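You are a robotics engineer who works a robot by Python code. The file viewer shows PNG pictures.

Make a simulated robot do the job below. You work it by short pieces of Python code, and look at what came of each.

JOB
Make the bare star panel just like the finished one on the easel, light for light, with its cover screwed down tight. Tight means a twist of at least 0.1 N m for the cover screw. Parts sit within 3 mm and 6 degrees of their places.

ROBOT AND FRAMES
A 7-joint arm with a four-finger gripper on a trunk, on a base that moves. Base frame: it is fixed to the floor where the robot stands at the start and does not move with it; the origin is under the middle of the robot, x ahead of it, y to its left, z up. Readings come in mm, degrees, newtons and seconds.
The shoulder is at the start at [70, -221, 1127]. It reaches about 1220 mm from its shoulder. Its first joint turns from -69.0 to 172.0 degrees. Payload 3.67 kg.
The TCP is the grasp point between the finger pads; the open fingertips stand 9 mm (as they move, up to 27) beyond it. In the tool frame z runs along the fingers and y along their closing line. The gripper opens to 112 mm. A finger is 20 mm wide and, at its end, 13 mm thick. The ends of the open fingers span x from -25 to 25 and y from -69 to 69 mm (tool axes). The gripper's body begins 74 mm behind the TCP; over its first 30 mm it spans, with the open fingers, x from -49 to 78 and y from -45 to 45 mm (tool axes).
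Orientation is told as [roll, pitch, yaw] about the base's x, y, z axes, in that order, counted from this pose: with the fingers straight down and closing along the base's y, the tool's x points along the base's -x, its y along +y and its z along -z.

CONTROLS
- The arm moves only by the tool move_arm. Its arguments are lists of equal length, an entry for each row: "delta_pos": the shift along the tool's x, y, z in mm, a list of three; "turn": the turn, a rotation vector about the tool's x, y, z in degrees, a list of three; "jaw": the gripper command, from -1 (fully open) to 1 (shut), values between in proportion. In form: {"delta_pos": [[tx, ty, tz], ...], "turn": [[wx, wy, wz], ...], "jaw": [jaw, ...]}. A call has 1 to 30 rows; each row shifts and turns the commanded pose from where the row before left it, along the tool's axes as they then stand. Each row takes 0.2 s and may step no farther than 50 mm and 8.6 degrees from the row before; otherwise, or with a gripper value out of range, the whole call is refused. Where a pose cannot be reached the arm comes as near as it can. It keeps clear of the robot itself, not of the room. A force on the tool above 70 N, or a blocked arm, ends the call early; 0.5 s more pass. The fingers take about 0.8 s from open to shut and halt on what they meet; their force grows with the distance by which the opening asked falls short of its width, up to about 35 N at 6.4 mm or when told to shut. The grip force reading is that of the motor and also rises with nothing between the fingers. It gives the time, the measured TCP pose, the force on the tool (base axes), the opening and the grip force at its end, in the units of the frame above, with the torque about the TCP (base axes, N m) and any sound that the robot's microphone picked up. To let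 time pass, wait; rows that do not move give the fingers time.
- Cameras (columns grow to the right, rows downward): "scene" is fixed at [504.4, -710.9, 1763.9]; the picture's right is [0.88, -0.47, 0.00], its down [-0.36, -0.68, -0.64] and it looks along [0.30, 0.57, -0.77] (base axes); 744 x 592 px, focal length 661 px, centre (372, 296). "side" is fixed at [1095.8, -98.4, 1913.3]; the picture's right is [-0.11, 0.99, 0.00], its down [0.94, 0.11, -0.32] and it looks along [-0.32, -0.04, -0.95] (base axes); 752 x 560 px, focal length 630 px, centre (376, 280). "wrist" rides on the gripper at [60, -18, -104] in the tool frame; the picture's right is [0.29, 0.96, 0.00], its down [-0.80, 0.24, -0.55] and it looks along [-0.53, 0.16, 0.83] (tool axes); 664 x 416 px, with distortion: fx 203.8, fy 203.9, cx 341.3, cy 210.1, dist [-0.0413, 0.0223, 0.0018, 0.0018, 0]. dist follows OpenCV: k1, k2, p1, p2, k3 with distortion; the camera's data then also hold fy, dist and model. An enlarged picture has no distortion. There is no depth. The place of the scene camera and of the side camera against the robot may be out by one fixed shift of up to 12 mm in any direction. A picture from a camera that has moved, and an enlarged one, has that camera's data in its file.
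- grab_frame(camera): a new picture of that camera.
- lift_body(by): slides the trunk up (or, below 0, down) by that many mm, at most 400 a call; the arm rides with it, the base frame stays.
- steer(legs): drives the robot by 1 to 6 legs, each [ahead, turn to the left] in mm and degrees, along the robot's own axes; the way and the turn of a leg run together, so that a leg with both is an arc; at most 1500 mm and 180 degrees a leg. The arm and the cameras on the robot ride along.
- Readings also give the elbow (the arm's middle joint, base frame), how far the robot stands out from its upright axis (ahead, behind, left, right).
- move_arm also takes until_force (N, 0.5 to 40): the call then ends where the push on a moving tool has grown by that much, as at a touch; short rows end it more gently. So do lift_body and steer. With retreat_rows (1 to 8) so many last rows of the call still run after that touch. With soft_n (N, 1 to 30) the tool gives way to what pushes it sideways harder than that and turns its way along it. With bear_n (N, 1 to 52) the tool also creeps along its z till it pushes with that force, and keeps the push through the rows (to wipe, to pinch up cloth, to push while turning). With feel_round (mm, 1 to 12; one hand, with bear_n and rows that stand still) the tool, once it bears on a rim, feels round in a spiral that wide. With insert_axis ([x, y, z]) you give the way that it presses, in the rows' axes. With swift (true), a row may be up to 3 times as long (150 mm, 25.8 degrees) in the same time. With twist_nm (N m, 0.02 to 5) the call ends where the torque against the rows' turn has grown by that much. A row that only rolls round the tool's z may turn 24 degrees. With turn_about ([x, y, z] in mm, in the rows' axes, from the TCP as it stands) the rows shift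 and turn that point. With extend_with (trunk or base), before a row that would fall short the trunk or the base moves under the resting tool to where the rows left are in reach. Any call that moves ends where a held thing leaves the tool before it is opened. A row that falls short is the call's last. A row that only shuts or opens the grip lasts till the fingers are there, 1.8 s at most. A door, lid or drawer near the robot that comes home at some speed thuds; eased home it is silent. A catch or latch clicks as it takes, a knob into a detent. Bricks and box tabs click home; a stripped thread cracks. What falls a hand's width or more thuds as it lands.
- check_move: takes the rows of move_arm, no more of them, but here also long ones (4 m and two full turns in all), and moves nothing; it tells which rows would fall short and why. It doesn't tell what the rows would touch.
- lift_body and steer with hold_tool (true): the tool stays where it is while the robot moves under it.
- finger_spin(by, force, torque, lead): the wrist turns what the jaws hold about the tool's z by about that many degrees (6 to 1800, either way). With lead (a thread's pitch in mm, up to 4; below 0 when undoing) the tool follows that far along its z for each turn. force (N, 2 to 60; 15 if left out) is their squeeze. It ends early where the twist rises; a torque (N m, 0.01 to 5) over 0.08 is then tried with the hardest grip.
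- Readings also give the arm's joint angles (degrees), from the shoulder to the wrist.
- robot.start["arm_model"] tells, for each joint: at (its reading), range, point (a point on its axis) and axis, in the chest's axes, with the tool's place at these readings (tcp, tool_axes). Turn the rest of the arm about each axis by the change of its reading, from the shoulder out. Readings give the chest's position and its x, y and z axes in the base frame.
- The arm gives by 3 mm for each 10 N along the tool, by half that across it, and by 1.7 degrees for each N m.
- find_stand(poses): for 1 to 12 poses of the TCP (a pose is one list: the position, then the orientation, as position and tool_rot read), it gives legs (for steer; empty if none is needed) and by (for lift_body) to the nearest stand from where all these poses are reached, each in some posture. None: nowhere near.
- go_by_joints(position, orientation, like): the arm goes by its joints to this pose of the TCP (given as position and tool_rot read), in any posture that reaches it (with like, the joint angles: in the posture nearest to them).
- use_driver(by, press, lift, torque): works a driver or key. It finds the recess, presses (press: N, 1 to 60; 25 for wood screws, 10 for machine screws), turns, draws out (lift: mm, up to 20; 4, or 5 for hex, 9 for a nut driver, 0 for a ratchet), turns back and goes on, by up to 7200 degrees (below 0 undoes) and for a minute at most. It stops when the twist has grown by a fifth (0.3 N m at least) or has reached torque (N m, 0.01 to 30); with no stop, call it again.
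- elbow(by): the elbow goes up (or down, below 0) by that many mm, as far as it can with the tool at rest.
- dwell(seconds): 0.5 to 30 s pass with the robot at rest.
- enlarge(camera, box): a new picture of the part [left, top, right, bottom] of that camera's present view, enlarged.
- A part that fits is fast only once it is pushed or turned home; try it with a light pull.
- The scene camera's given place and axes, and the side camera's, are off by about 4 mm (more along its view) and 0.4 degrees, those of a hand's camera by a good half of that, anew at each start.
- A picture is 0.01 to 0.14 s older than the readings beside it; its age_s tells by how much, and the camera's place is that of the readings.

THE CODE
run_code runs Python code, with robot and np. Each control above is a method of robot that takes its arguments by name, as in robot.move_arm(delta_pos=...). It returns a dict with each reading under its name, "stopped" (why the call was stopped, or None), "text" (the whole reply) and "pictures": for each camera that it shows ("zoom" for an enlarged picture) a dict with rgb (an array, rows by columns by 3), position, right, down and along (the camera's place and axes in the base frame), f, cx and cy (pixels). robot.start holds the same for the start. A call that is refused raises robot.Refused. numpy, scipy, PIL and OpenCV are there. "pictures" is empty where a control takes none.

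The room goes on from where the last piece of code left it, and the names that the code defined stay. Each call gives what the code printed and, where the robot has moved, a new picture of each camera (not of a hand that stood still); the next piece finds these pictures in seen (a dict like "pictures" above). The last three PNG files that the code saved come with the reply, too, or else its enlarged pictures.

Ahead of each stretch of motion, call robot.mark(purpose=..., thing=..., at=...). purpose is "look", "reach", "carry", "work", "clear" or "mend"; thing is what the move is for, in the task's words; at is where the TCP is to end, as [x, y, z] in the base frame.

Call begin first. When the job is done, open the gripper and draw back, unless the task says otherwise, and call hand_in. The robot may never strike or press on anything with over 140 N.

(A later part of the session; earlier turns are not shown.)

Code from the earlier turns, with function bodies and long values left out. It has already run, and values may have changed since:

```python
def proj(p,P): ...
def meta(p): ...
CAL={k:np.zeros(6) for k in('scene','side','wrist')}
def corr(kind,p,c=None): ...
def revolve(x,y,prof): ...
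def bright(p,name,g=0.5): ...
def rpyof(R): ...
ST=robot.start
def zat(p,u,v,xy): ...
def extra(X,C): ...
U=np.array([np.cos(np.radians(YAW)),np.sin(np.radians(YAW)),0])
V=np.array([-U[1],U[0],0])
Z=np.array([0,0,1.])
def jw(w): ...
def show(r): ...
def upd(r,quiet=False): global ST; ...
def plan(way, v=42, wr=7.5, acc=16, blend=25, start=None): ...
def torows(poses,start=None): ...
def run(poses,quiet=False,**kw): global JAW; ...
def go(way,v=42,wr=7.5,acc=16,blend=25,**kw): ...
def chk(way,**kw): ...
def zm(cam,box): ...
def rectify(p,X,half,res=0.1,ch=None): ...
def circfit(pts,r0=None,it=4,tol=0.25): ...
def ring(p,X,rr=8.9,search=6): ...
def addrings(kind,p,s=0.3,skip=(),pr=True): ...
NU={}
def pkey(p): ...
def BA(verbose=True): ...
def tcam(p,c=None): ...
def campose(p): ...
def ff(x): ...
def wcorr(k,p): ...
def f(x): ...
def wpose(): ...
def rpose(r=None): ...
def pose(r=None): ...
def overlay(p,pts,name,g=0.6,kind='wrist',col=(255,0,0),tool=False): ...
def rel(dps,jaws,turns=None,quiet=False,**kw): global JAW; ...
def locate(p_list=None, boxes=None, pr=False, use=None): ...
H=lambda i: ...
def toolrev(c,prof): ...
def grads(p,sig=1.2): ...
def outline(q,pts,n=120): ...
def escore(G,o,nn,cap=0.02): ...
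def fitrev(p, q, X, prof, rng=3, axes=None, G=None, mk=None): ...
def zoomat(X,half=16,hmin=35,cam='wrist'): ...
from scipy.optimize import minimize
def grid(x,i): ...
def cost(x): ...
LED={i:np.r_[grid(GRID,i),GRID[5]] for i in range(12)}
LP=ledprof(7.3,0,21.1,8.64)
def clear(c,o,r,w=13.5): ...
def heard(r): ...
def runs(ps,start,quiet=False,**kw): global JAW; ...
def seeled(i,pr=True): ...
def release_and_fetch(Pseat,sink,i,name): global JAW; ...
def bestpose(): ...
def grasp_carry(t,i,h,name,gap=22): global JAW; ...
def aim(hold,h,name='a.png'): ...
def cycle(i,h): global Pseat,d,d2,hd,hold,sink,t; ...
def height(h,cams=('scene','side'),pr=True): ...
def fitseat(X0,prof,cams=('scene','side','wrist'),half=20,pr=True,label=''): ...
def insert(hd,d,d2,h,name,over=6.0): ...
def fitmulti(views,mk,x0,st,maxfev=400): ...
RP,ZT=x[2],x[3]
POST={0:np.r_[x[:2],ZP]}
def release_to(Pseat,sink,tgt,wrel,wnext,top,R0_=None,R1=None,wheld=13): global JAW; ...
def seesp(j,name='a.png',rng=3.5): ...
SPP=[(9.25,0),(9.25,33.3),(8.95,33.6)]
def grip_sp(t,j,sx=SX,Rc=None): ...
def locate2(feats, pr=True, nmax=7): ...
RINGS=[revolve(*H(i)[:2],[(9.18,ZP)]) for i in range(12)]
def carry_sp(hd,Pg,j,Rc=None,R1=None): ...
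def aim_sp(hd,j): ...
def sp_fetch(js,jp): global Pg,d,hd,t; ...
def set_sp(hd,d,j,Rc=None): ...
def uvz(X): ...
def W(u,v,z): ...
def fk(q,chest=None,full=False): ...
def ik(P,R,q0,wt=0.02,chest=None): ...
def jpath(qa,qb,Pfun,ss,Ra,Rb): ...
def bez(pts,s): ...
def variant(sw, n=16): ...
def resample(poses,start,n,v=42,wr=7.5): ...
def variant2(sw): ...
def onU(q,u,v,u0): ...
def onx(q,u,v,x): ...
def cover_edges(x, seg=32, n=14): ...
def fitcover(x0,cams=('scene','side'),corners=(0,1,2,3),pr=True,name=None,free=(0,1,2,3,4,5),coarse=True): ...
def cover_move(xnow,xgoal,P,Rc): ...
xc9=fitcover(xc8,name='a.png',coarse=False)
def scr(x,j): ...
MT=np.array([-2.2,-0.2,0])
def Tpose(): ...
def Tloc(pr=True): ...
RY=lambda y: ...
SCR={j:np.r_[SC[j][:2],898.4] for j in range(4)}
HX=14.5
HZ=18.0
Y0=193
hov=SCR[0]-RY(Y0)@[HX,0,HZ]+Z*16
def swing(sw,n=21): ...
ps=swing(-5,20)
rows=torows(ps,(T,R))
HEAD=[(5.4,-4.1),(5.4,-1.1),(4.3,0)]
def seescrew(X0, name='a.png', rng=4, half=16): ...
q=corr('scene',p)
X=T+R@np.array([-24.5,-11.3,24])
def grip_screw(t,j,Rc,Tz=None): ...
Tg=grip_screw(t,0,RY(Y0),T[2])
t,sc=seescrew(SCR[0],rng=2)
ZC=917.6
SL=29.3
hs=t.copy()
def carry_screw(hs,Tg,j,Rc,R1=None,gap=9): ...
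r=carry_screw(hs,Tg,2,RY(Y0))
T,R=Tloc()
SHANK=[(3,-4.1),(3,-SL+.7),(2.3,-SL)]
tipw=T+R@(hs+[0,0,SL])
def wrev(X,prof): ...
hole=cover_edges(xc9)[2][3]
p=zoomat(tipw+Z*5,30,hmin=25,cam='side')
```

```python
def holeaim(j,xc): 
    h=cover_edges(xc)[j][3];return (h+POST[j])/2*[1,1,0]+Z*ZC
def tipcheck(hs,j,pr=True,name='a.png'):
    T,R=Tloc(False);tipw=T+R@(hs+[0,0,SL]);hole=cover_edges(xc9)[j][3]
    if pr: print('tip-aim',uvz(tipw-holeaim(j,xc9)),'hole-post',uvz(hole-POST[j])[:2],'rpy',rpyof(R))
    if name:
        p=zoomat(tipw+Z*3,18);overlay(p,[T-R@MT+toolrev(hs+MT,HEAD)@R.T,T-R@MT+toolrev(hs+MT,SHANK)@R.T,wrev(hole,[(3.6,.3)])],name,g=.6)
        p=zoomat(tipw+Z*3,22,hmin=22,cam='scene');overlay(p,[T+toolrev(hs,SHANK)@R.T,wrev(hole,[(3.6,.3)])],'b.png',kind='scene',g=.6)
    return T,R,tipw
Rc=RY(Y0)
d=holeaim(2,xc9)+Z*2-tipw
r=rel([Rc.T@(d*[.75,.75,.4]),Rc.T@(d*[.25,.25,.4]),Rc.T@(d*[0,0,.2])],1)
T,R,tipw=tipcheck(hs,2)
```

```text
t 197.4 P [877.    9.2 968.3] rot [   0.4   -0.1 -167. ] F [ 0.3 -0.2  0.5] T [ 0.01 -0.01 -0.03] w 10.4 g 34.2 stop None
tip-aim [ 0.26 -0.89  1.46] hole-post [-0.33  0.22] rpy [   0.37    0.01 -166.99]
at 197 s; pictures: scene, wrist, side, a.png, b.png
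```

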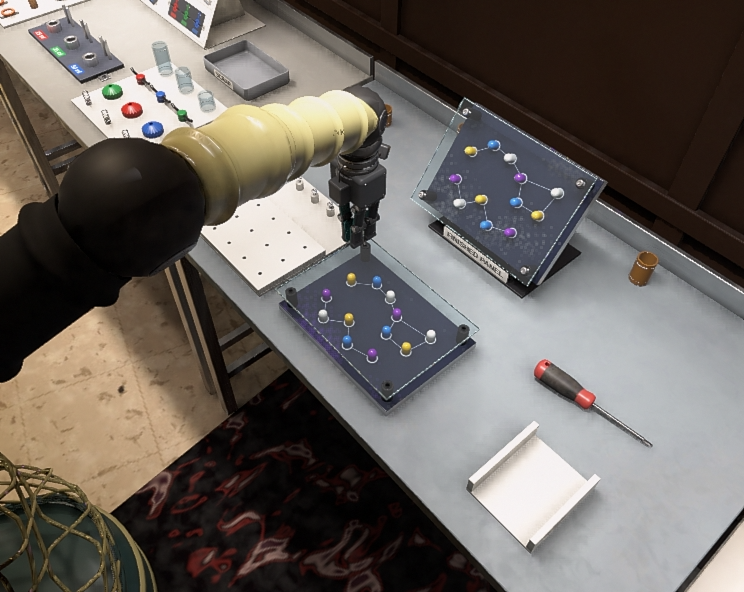

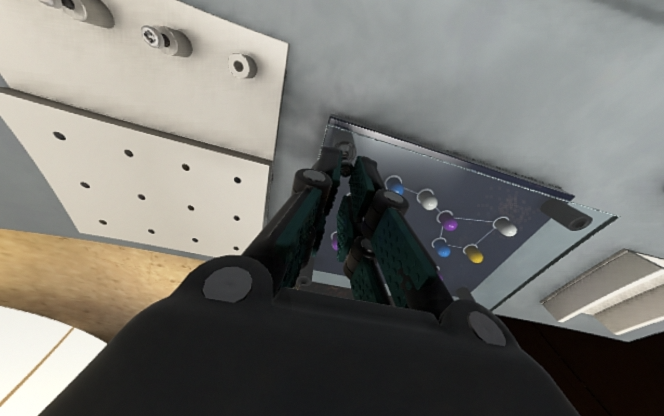

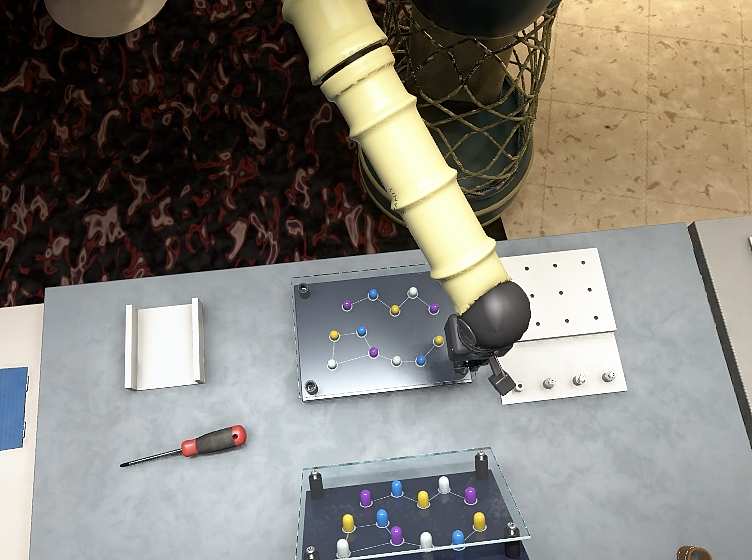

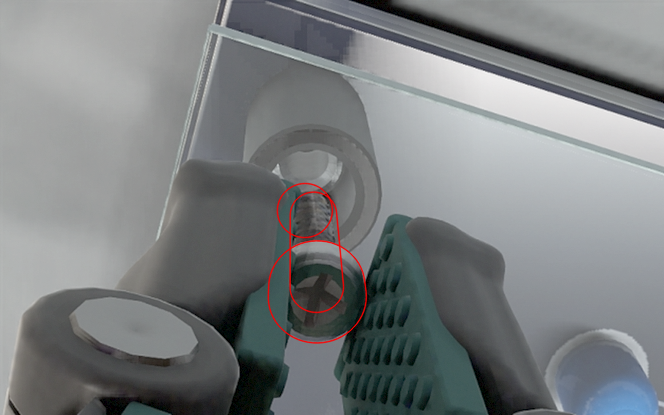

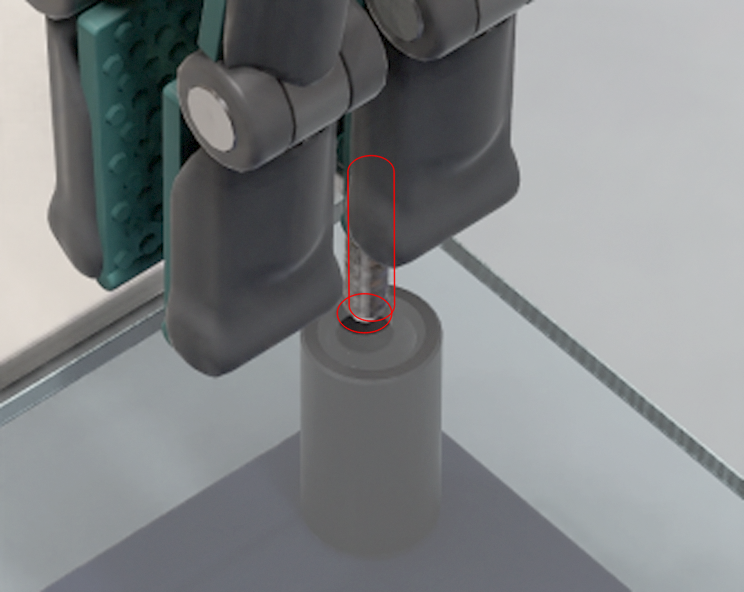

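```python
dl=Rc.T@(V*.5-U*.1)
r=rel([dl+[0,0,.8],[0,0,1.7],[0,0,3],[0,0,4],[0,0,4],[0,0,4],[0,0,3],[0,0,2],[0,0,1.5],[0,0,1.5]],1,until_force=4);print(heard(r))
T,R,tipw=tipcheck(hs,2);print('tip z',tipw[2],'post top',ZT,'T z',T[2])
```

```text
t 199.7 P [876.8  10.9 949.6] rot [   0.4    0.  -167. ] F [-0.3  0.7  0.9] T [-0.01  0.01 -0.01] w 10.4 g 34.4 stop stopped in row 9: the force on the tool changed by as much as was asked; the commanded pose now lies on the row's line, as far along as the tool got
[]
tip-aim [  0.21  -0.7  -18.67] hole-post [-0.33  0.22] rpy [   0.43    0.11 -166.99]
tip z 898.931573340142 post top 896.0864363815166 T z 946.2027995496566
at 200 s; pictures: scene, wrist, side, a.png, b.png
```

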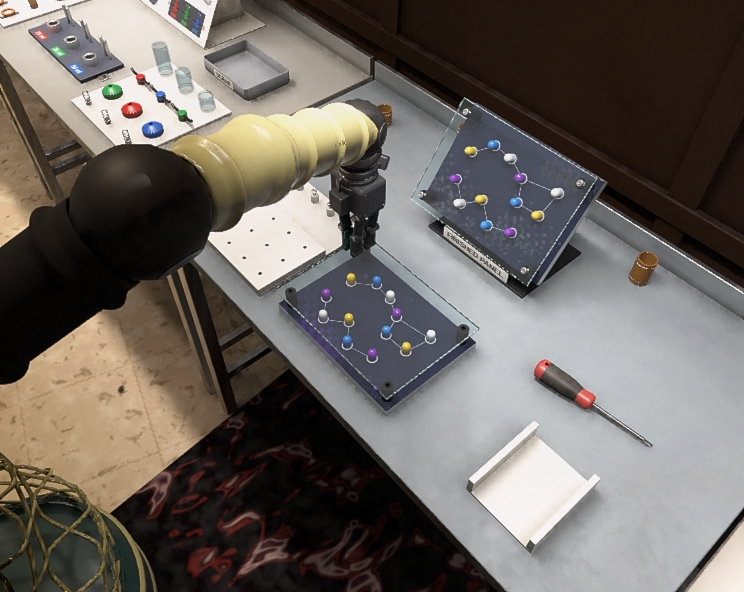

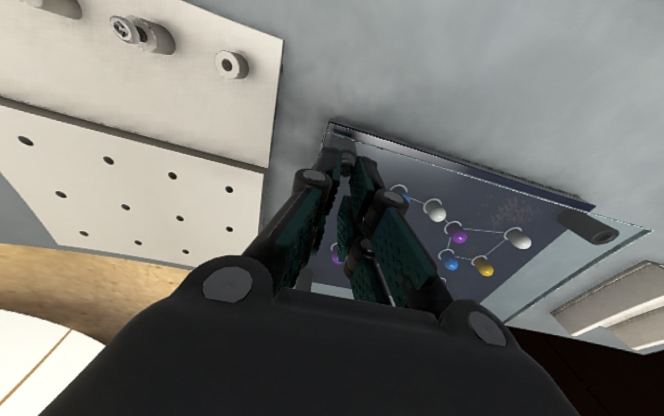

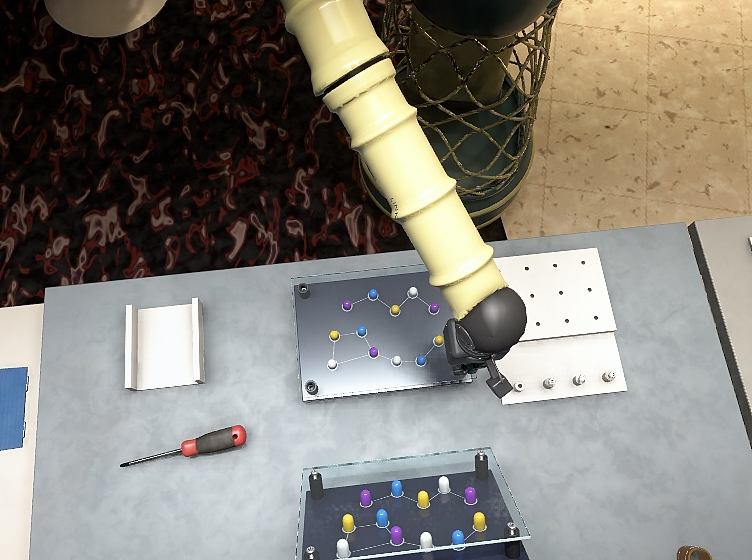

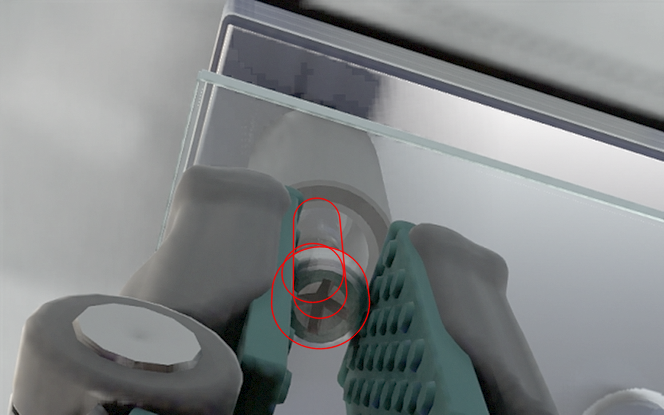

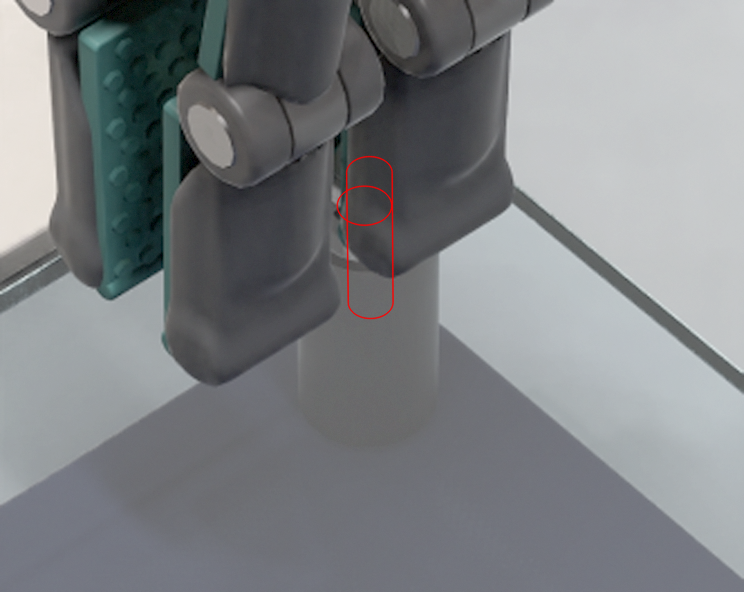

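```python
print(pose()[0],rpose()[0],ST['text'])
THOLES=[revolve(*LED[i][:2],[(3.5,LED[i][2])]) for i in range(12)]
def locate3(pr=True,nmax=12,rng=3.6):
    p0=robot.grab_frame(camera='wrist')['pictures']['wrist'];q0=corr('wrist',p0)
    feats=[('r',a) for a in RINGS]+[('l',wrev(H(i),LP)) for i in range(12)]+[('t',a) for a in THOLES]+[('s',wrev(POST[j],SPP)) for j in range(4)]
    items=[]
    for k,pts in feats:
        c=pts.mean(0);dv=c-q0['position']
        if dv@q0['along']<30: continue
        u,v=proj(q0,c)
        if not(30<u<634 and 20<v<265): continue
        if 300-max(0,v-150)*.62<u<385+max(0,v-160)*.6 and v>135: continue
        if v>245 and 180<u<480: continue
        if k!='l' or True: items.append((np.linalg.norm(dv)*(1.3 if k in 'ls' else 1),k,pts))
    items=sorted(items,key=lambda a:a[0])[:nmax]
    VG=[]
    for _,k,pts in items:
        p=zoomat(pts.mean(0),16 if k!='s' else 26);VG.append((grads(p),meta(p),pts,k))
    def cost(c,ret=False):
        sc=[escore(G,*outline(corr('wrist',p,CAL['wrist']+np.r_[c,0,0,0]),pts,60)) for G,p,pts,k in VG]
        return sc if ret else -np.mean(sc)+.002*(c**2).sum()
    g=np.arange(-rng,rng+.01,.4);D=np.stack(np.meshgrid(g,g,g),-1).reshape(-1,3);tot=np.zeros(len(D))
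    for G,p,pts,k in VG:
        q=corr('wrist',p);o,nn=outline(q,pts,30);c0=pts.mean(0)
        J=np.array([proj(corr('wrist',p,CAL['wrist']+np.r_[a,0,0,0]),c0)-proj(q,c0) for a in np.eye(3)])
        tot+=escore(G,o[None]+(D@J)[:,None],nn[None])/len(VG)
    x0=D[(tot-.002*(D**2).sum(1)).argmax()]
    s=minimize(cost,x0,method='Nelder-Mead',options=dict(initial_simplex=np.vstack([x0,x0+.25*np.eye(3)]),xatol=.02,fatol=1e-4))
    c=np.r_[s.x,0,0,0];NU[pkey(p0)]=c
    P,R=campose(corr('wrist',p0,c))
    if pr: print('nu',s.x,''.join(v[3] for v in VG),np.round(cost(s.x,True),2))
    return P,R
def Tloc(pr=True):
    P,R=locate3(pr);T=P+R@MT
    if pr: print('T by marks',uvz(T),'by readings',uvz(Tpose()[0]),'rpy',rpyof(R))
    return T,R
Tloc();T,R,tipw=tipcheck(hs,2);print('tip z',tipw[2])
p=zm('wrist',[325,130,370,185]);bright(p,'c.png',.5)
```

```text
[875.86  10.13 946.43] [876.8  10.9 949.6] time_s: 199.7
position: [876.8, 10.9, 949.6]
tool_rot: [0.4, 0.0, -167.0]
wrist_force: [-0.3, 0.7, 0.9]
torque: [-0.01, 0.01, -0.01]
gripper_width: 10.4
grasp_force: 34.4
joint angles: [120.5, 6.6, 39.8, 74.7, -42.9, -62.2, -151.5]
elbow: [534.6, -258.3, 1369.6]
joints allow a turn about the tool's z of: [190.0, -30.0]
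trunk travel left (down, up): [-576.0, 264.0]
robot x, y, heading: [-1.0, -0.3, 0.2]
stands out: [957.0, 280.0, 300.0, 350.0]
chest position: [0.3, -0.8, 1130.4]
chest axes: [[1.0, 0.0001, 0.0], [-0.0001, 1.0, 0.0], [0.0, 0.0, 1.0]]
stopped in row 9: the force on the tool changed by as much as was asked; the commanded pose now lies on the row's line, as far along as the tool got
nu [ 0.74 -1.72 -2.32] trttrttltrrl [0.9  0.43 0.87 0.92 0.34 0.9  0.82 0.51 0.87 0.28 0.3  0.5 ]
T by marks [ 856.31 -186.87  947.4 ] by readings [ 857.34 -186.98  947.66] rpy [   0.43    0.11 -166.99]
tip-aim [  0.07  -0.29 -17.55] hole-post [-0.33  0.22] rpy [   0.43    0.11 -166.99]
tip z 900.0549214620221
at 200 s; pictures: a.png, b.png, c.png
```

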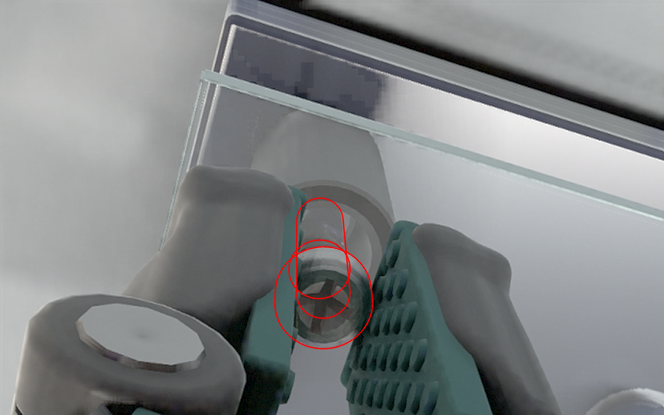

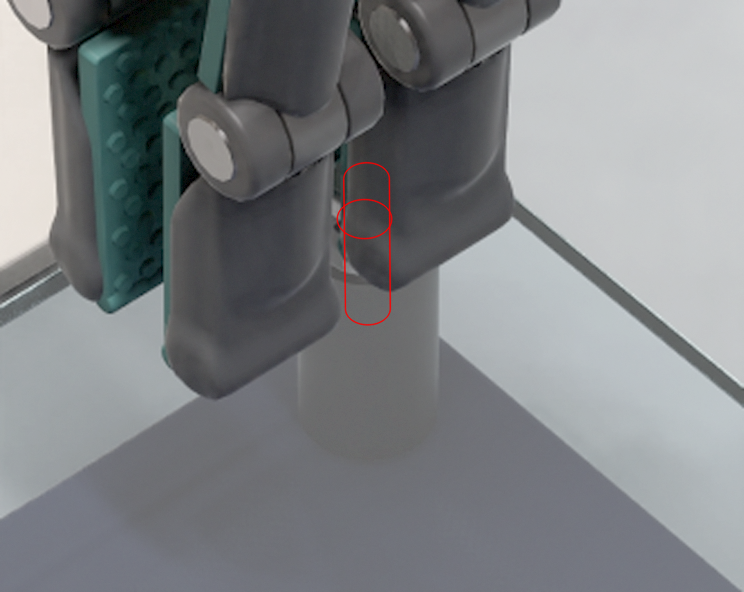

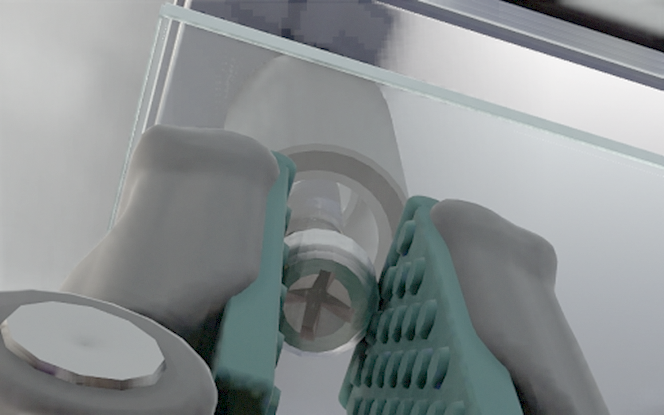

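```python
r=rel([[0,0,1]]*4+[[0,0,0]]*2,1,until_force=7);print(heard(r))
T,R=Tloc();tipw=T+R@(hs+[0,0,SL]);print('tip',uvz(tipw-POST[2]),tipw[2])
t,sc=seescrew(T+R@hs,rng=1.5)
p=zoomat(tipw+Z*22,22,hmin=22,cam='scene');bright(p,'b.png',.6)
```

```text
t 201.1 P [876.2  11.8 944.6] rot [   0.4   -0.1 -167. ] F [-0.7 -0.1  0.9] T [-0.02 -0.02 -0.02] w 10.4 g 34.9 stop None
[]
nu [ 1.75 -1.23 -0.95] trttrttltrrl [0.84 0.66 0.89 0.89 0.62 0.89 0.84 0.76 0.82 0.55 0.57 0.74]
T by marks [ 856.31 -186.97  944.54] by readings [ 857.56 -185.87  944.17] rpy [   0.23    0.04 -166.92]
tip [-0.12 -0.14 16.84] 897.2526693161058
head in tool [15.21 -0.16 17.63] score 0.51 vs map [ 1.55 -1.2   0.  ] rpy [   0.23    0.04 -166.92]
at 201 s; pictures: scene, wrist, side, a.png, b.png
```

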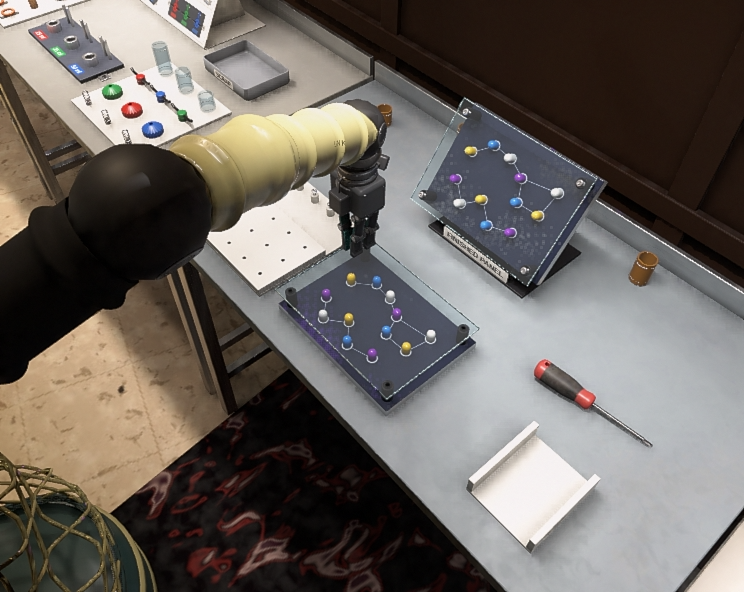

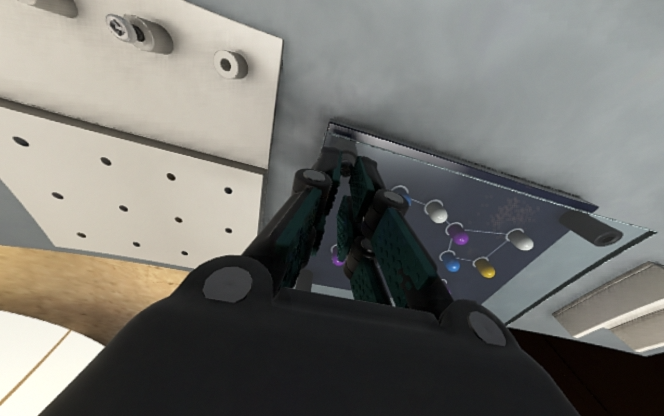

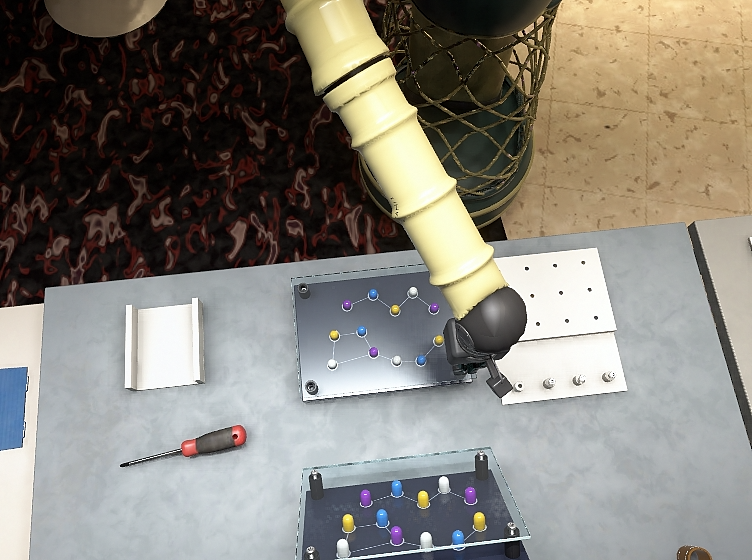

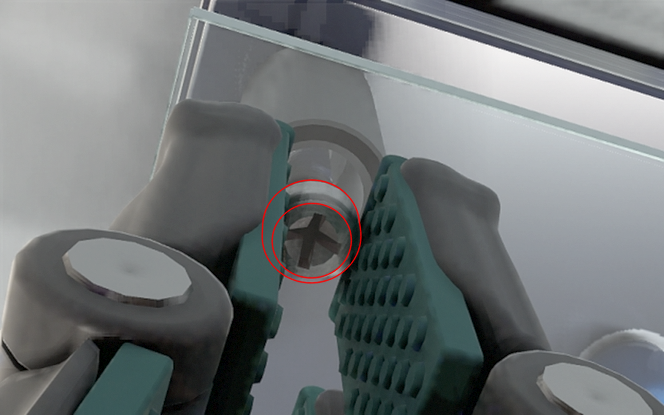

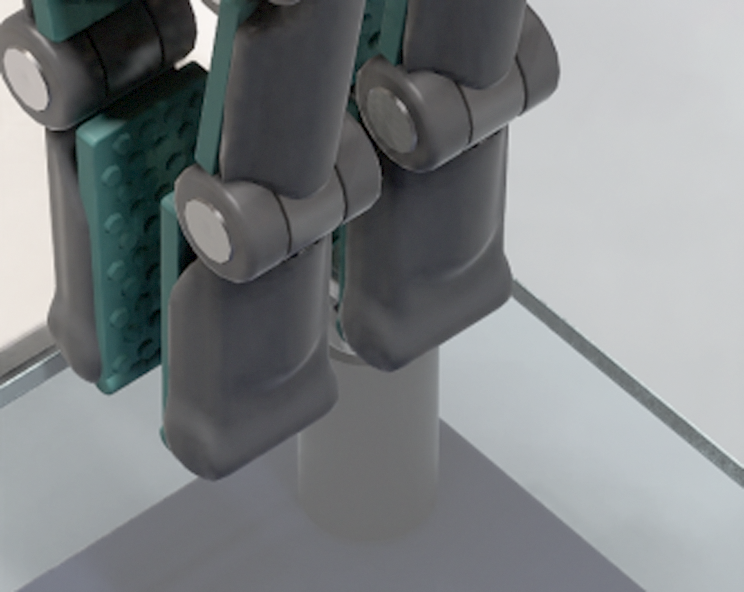

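```python
r=rel([[0,0,1],[0,0,.8],[0,0,.7]]+[[0,0,0]]*3,1,until_force=9);print(heard(r))
T,R=Tloc();tipw=T+R@(hs+[0,0,SL]);print('tip',uvz(tipw-POST[2]),tipw[2])
t,sc=seescrew(T+R@hs,rng=1.5)
p=zoomat(tipw+Z*22,22,hmin=22,cam='scene');bright(p,'b.png',.6)
```

```text
t 202.5 P [876.4  11.6 944.5] rot [   0.4    0.1 -167. ] F [-0.1 -1.5  6.4] T [ 0.   -0.06  0.02] w 10.4 g 34.9 stop None
[]
nu [ 1.04 -0.44 -2.4 ] trttrttltrrl [0.86 0.63 0.85 0.91 0.6  0.9  0.85 0.71 0.89 0.59 0.56 0.71]
T by marks [ 856.51 -186.95  944.5 ] by readings [ 857.77 -186.35  943.27] rpy [   0.36    0.16 -166.97]
tip [ 0.19 -0.23 16.83] 897.2462973342372
head in tool [15.06  2.04 16.77] score 0.47 vs map [1.4 1.5 0. ] rpy [   0.36    0.16 -166.97]
at 203 s; pictures: scene, wrist, side, a.png, b.png
```

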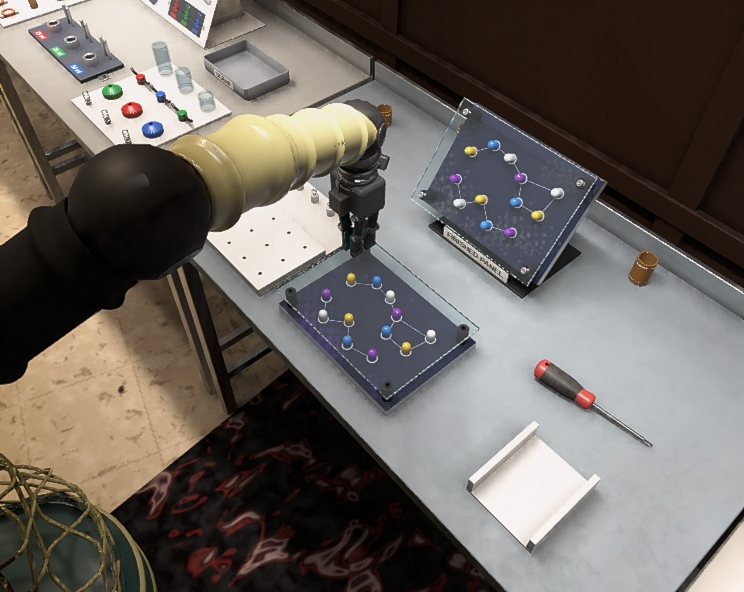

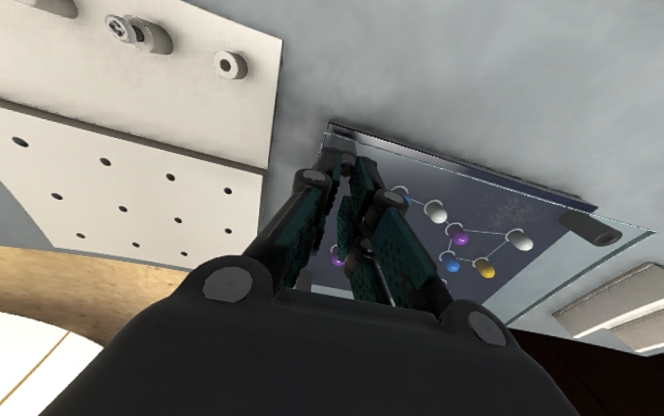

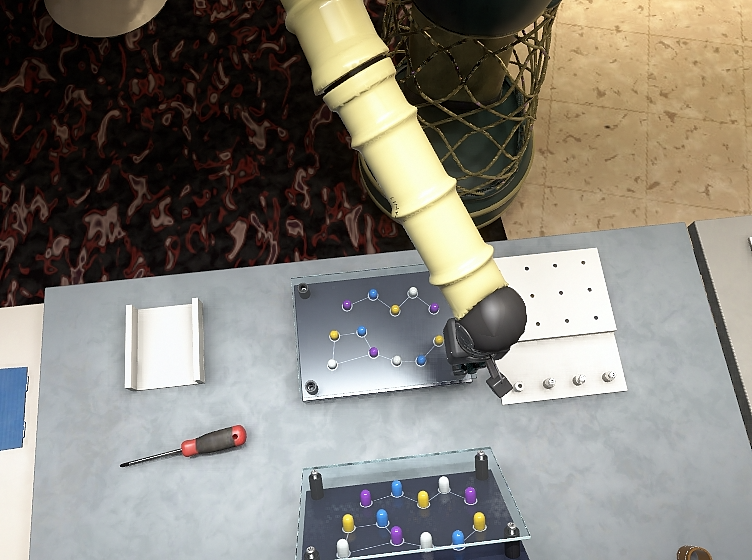

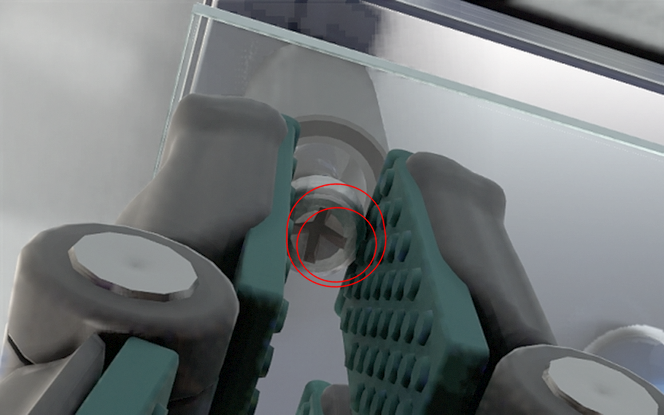

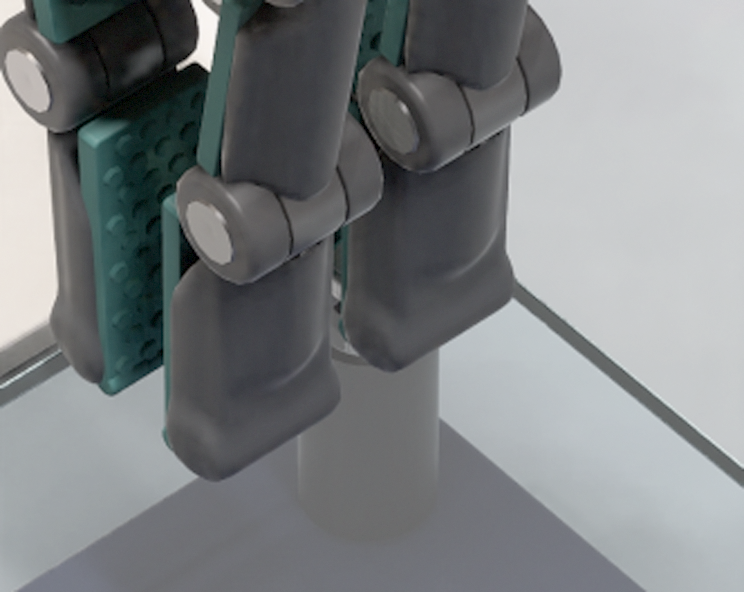

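```python
def allow(r=None):
    r=ST if r is None else r
    for k,v in r.items():
        if 'allow' in k: return v
def axis_torque(r,ax):
    P,R=rpose(r);F=np.array(r['wrist_force']);Tq=np.array(r['torque'])
    return float((Tq-np.cross(R@np.array([ax[0],ax[1],0])/1000,F))[2])
def stroke_rows(ang,step=20,lead=1.0):
    n=int(np.ceil(abs(ang)/step))+1;w=np.ones(n);w[0]=w[-1]=.5;w*=ang/w.sum()
    return [[0,0,lead*a/360] for a in w],[[0,0,a] for a in w]
AX=[15.0,0,0]
robot.mark(purpose='work',thing='cover screw',at=(T+2*R@np.array([15.,0,0])).tolist())
dp,tr=stroke_rows(180,8.4)
dp+=[[0,0,0]]*2;tr+=[[0,0,0]]*2
r=rel(dp,1,tr,turn_about=AX,twist_nm=.15);print(heard(r),'axis torque',axis_torque(r,AX),allow(),r['joint angles'])
T,R=Tloc();tipw=T+R@(hs+[0,0,SL]);print('tip',uvz(tipw-POST[2]),tipw[2])
t,sc=seescrew(T+R@hs,rng=1.5)
p=zoomat(tipw+Z*22,22,hmin=22,cam='scene');bright(p,'b.png',.6)
```

```text
t 207.6 P [903.7  17.6 944.5] rot [-0.4  0.  12.9] F [-2.3 -2.2  5.8] T [-0.1   0.13  0.  ] w 10.4 g 35.0 stop None
[] axis torque -0.024464990405932495 [40.0, -200.0] [126.0, -13.8, 8.3, 68.3, 1.1, -56.6, 2.5]
nu [ 0.29  0.21 -1.37] rrrltlltt [0.48 0.54 0.54 0.74 0.74 0.6  0.64 0.82 0.81]
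T by marks [ 885.87 -186.94  944.07] by readings [ 885.5  -186.59  943.3 ] rpy [-0.38  0.08 12.92]
tip [-0.48 -0.35 16.37] 896.7870202926505
head in tool [15.2  -0.21 17.24] score 0.55 vs map [0.65 0.2  0.  ] rpy [-0.38  0.08 12.92]
at 208 s; pictures: scene, wrist, side, a.png, b.png
```

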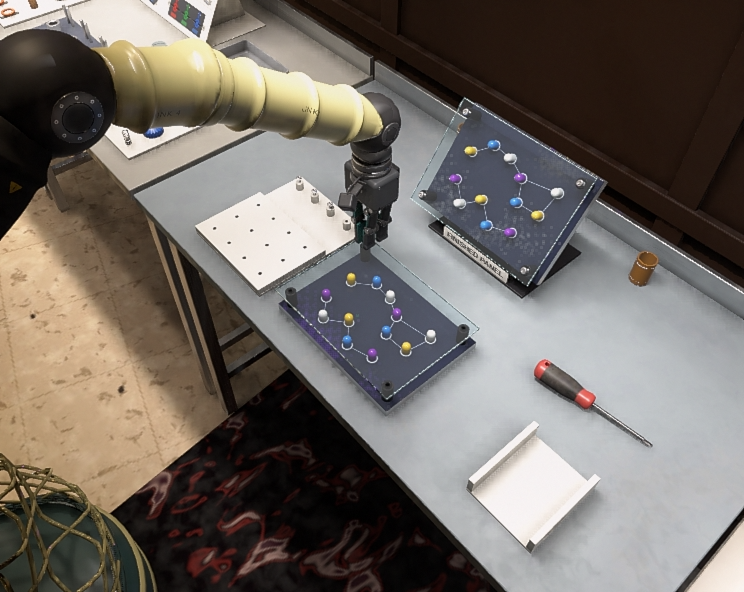

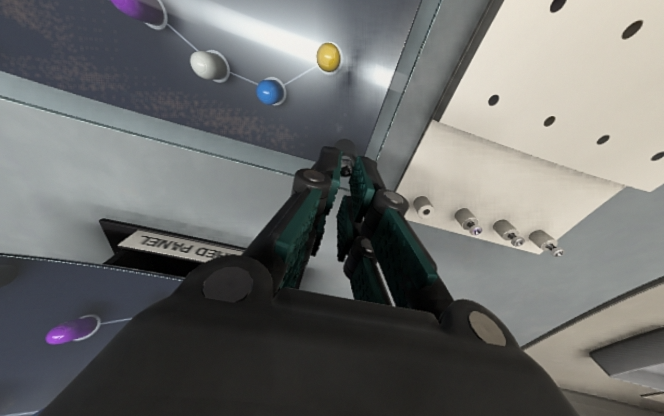

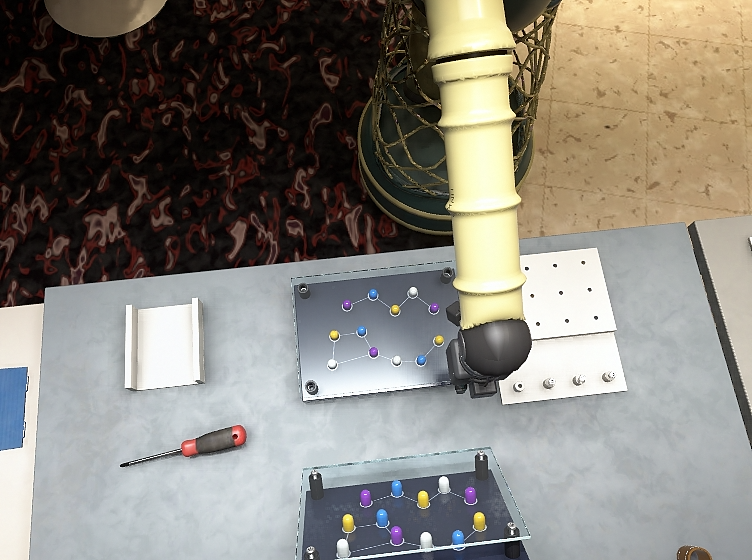

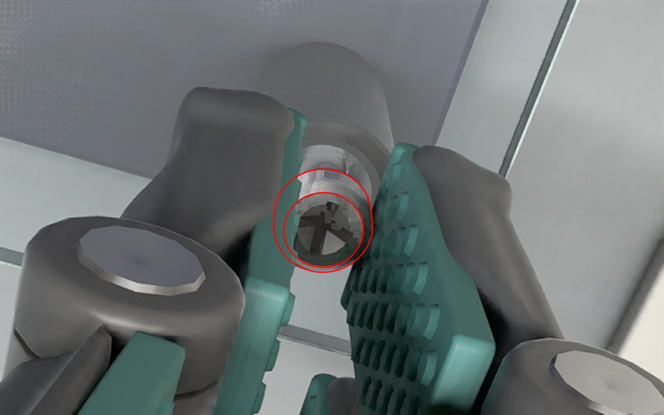

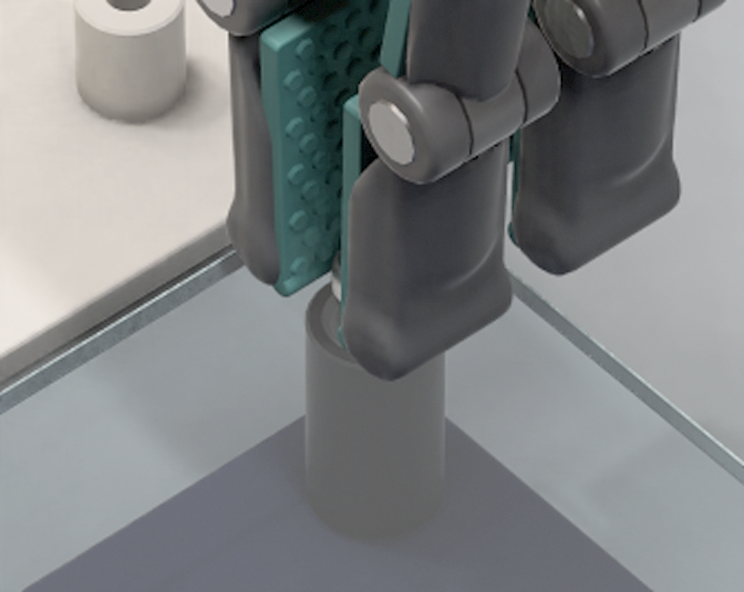

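```python
def back_rows(ang,lift):
    dp,tr=stroke_rows(-ang,23,0)
    return [[0,0,-lift*.8],[0,0,-lift*.2]]+dp,[[0,0,0]]*2+tr,[jw(9),jw(19)]+[jw(19)]*len(dp)
dp,tr,jj=back_rows(200,2.4)
print(robot.check_move(delta_pos=dp,turn=tr,jaw=jj)['text'])
r=rel(dp,jj,tr,turn_about=AX);print(heard(r),allow(),r['joint angles'])
T,R=Tloc()
def headz(j,z0,name='b.png'):
    # height of the head's top from the scene camera
    X0=np.r_[POST[j][:2],z0];p=zoomat(X0,18,hmin=20,cam='scene');q=corr('scene',p)
    X,sc=fitrev(p,q,X0,HEAD,rng=4,axes=[[0,0,1]])
    if name: overlay(p,[wrev(X,HEAD)],name,kind='scene',g=.6)
    print('head top z',round(X[2],2),'over cover',round(X[2]-ZC,2),round(sc,2));return X[2]
headz(2,926)
t,sc=seescrew(np.r_[POST[2][:2],926.1],rng=2.5)
print('post in tool',R.T@(np.r_[POST[2][:2],926.1]-T))
```

```text
every row is in reach
Traceback (most recent call last):
  File "code77", line 7, in <module>
    r=rel(dp,jj,tr,turn_about=AX);print(heard(r),allow(),r['joint angles'])
  File "code20", line 5, in rel
    r=robot.move_arm(delta_pos=[list(map(float,d)) for d in dps],turn=[[0,0,0]]*n if turns is None else [list(map(float,t)) for t in turns],jaw=jaws,**kw);JAW=jaws[-1]
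Refused: row 3 steps farther than a row can; nothing moved
at 208 s; pictures: scene, wrist, side
```

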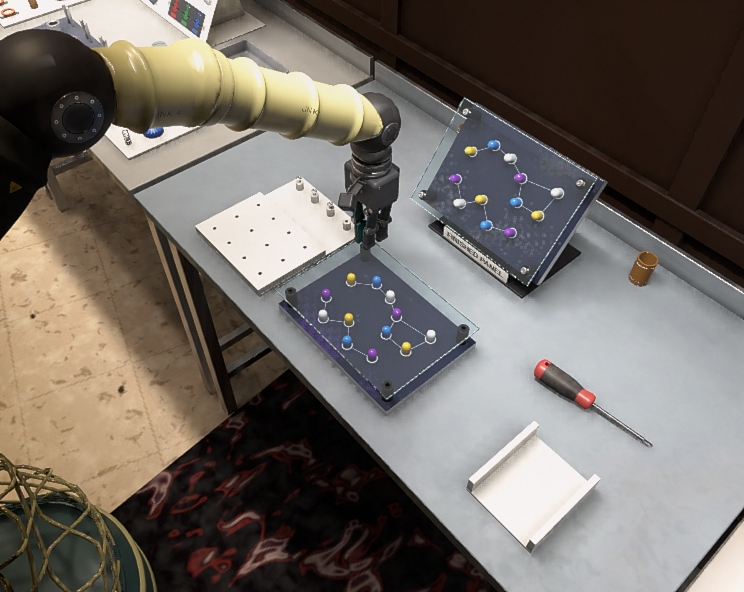

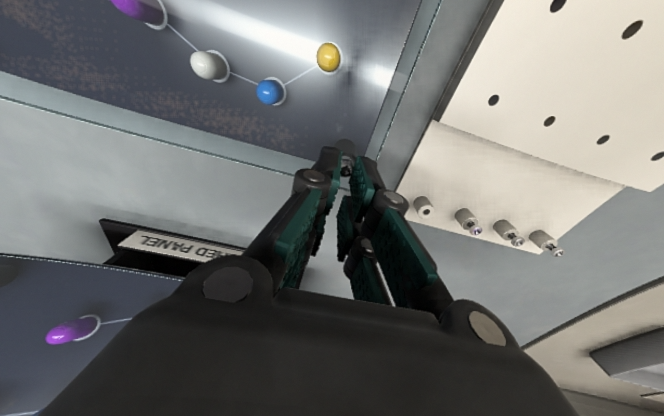

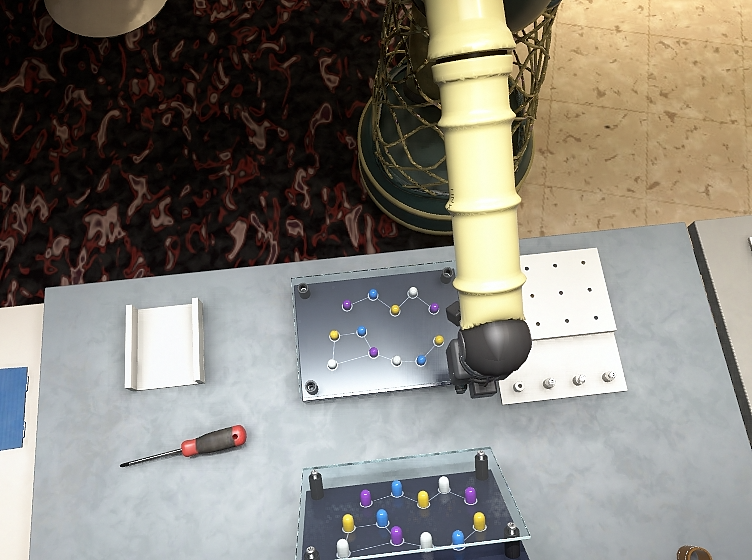

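```python
def back_rows(ang,lift):
    dp,tr=stroke_rows(-ang,20,0)
    return [[0,0,-lift*.8],[0,0,-lift*.2],[0,0,0]]+dp,[[0,0,0]]*3+tr,[jw(9),jw(20),jw(20)]+[jw(20)]*len(dp)
dp,tr,jj=back_rows(200,2.4)
r=rel(dp,jj,tr,turn_about=AX,swift=True);print(heard(r),allow(),r['joint angles'])
T,R=Tloc()
def headz(j,z0,name='b.png'):
    X0=np.r_[POST[j][:2],z0];p=zoomat(X0,18,hmin=20,cam='scene');q=corr('scene',p)
    X,sc=fitrev(p,q,X0,HEAD,rng=4,axes=[[0,0,1]])
    if name: overlay(p,[wrev(X,HEAD)],name,kind='scene',g=.6)
    print('head top z',round(X[2],2),'over cover',round(X[2]-ZC,2),round(sc,2));return X[2]
headz(2,926)
t,sc=seescrew(np.r_[POST[2][:2],926.1],rng=2.5)
print('post in tool',R.T@(np.r_[POST[2][:2],926.1]-T))
```

```text
t 211.1 P [878.9   5.7 944.9] rot [   0.2   -0.2 -146.9] F [-0.2 -0.8  0.1] T [0.02 0.01 0.02] w 19.9 g 0.1 stop None
[] [230.0, -10.0] [117.8, 9.5, 44.9, 74.5, -48.9, -64.7, -169.2]
nu [ 0.59 -0.87 -1.83] tttttttt [0.89 0.88 0.91 0.89 0.89 0.88 0.9  0.89]
T by marks [ 857.27 -192.24  944.29] by readings [ 858.75 -192.3   943.72] rpy [   0.24   -0.07 -146.88]
head top z 925.35 over cover 7.75 0.44
head in tool [14.66 -0.92 17.6 ] score 0.71 vs map [ 0.95 -0.15  0.  ] rpy [   0.24   -0.07 -146.88]
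post in tool [15.09 -0.2  18.17]
at 211 s; pictures: scene, wrist, side, b.png, a.png
```

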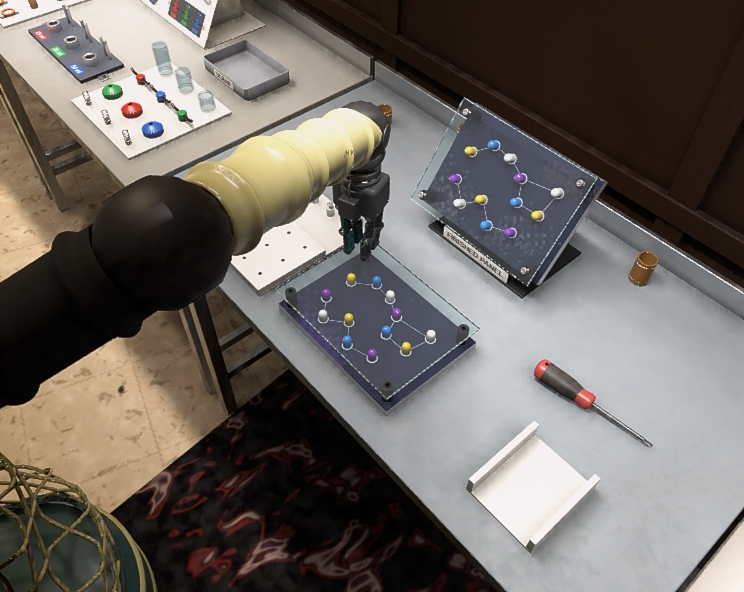

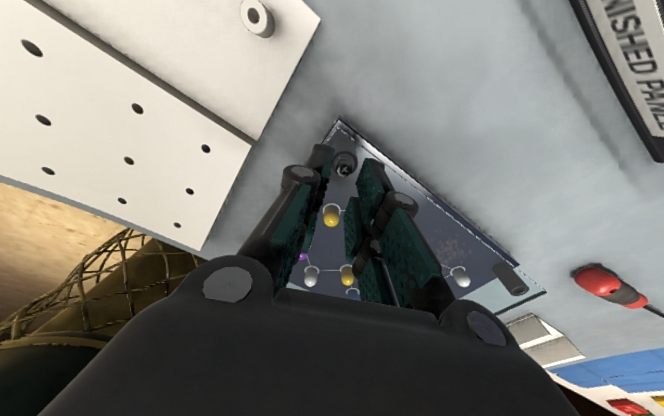

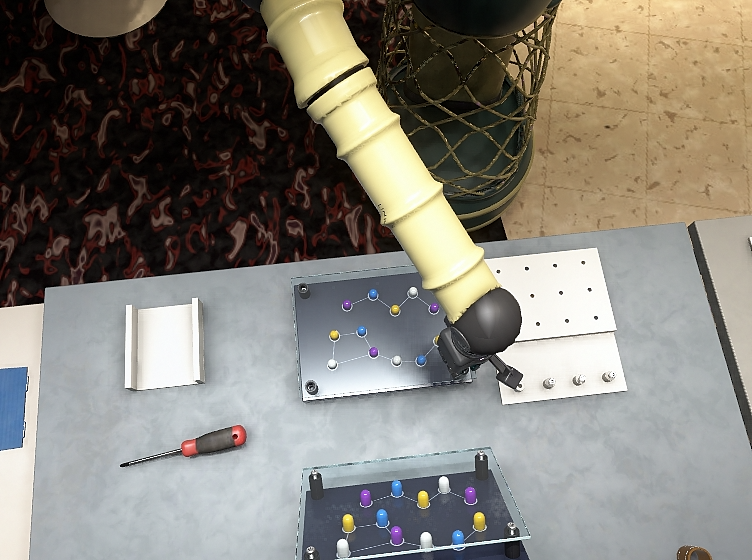

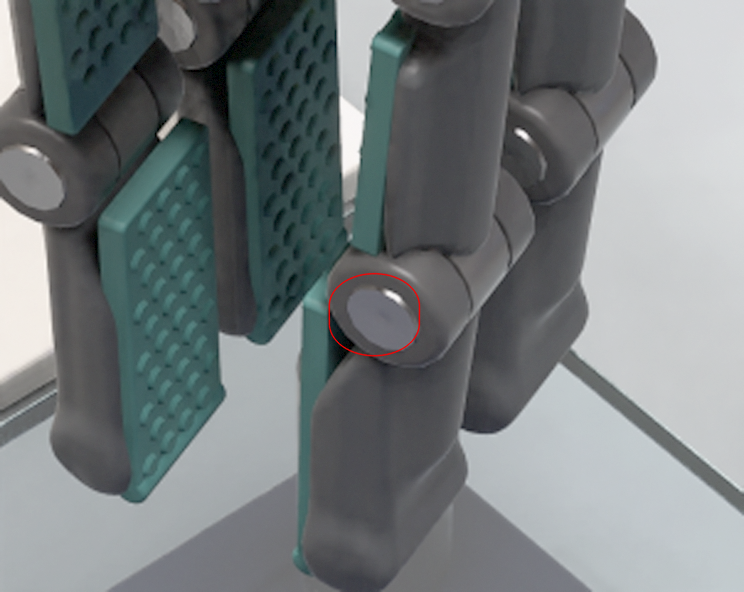

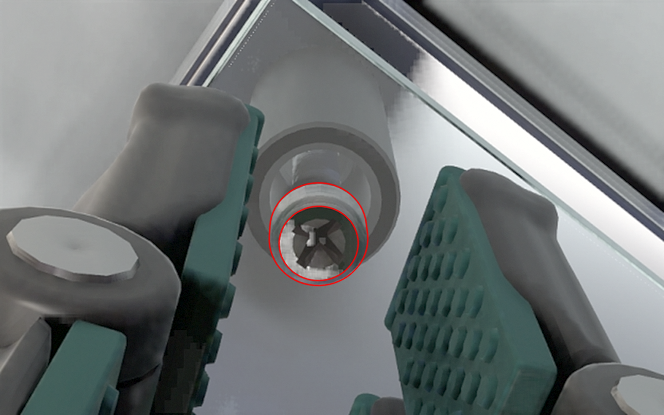

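```python
def fwd(ang,push,pre=(0,0,0),step=12,twist=.15,ax=None):
    ax=AX if ax is None else ax
    dp,tr=stroke_rows(ang,step,1.0)
    dp=[list(pre),[0,0,0],[0,0,push]]+dp+[[0,0,0]]*2;tr=[[0,0,0]]*3+tr+[[0,0,0]]*2
    jj=[jw(16)]+[1]*(len(dp)-1)
    kw=dict(twist_nm=twist) if twist else {}
    r=rel(dp,jj,tr,turn_about=ax,swift=True,**kw)
    print(heard(r),'axis torque',round(axis_torque(r,ax),3),allow(),r['joint angles'])
    return r
r=fwd(220,1.8)
T,R=Tloc()
print('post in tool',R.T@(np.r_[POST[2][:2],925.5]-T))
t,sc=seescrew(np.r_[POST[2][:2],925.5],rng=1.5)
p=zoomat(np.r_[POST[2][:2],922],18,hmin=20,cam='scene');bright(p,'b.png',.6)
```

```text
t 216.4 P [903.5  11.5 944.8] rot [-0.5  0.  -6.8] F [-5.7 -2.1  3.8] T [0.01 0.22 0.08] w 10.2 g 35.1 stop None
[] axis torque 0.039 [40.0, -220.0] [126.2, -14.4, 6.8, 68.4, 3.1, -56.8, 20.7]
nu [3.08 0.58 0.31] rrtrllrtrllr [0.39 0.54 0.73 0.58 0.66 0.6  0.58 0.73 0.56 0.67 0.61 0.54]
T by marks [ 884.68 -191.63  944.29] by readings [ 883.5  -192.98  944.18] rpy [-0.48  0.09 -6.82]
post in tool [14.08  0.06 18.82]
head in tool [15.02  2.63 18.69] score 0.53 vs map [1.6 0.9 0. ] rpy [-0.48  0.09 -6.82]
at 216 s; pictures: scene, wrist, side, a.png, b.png
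```

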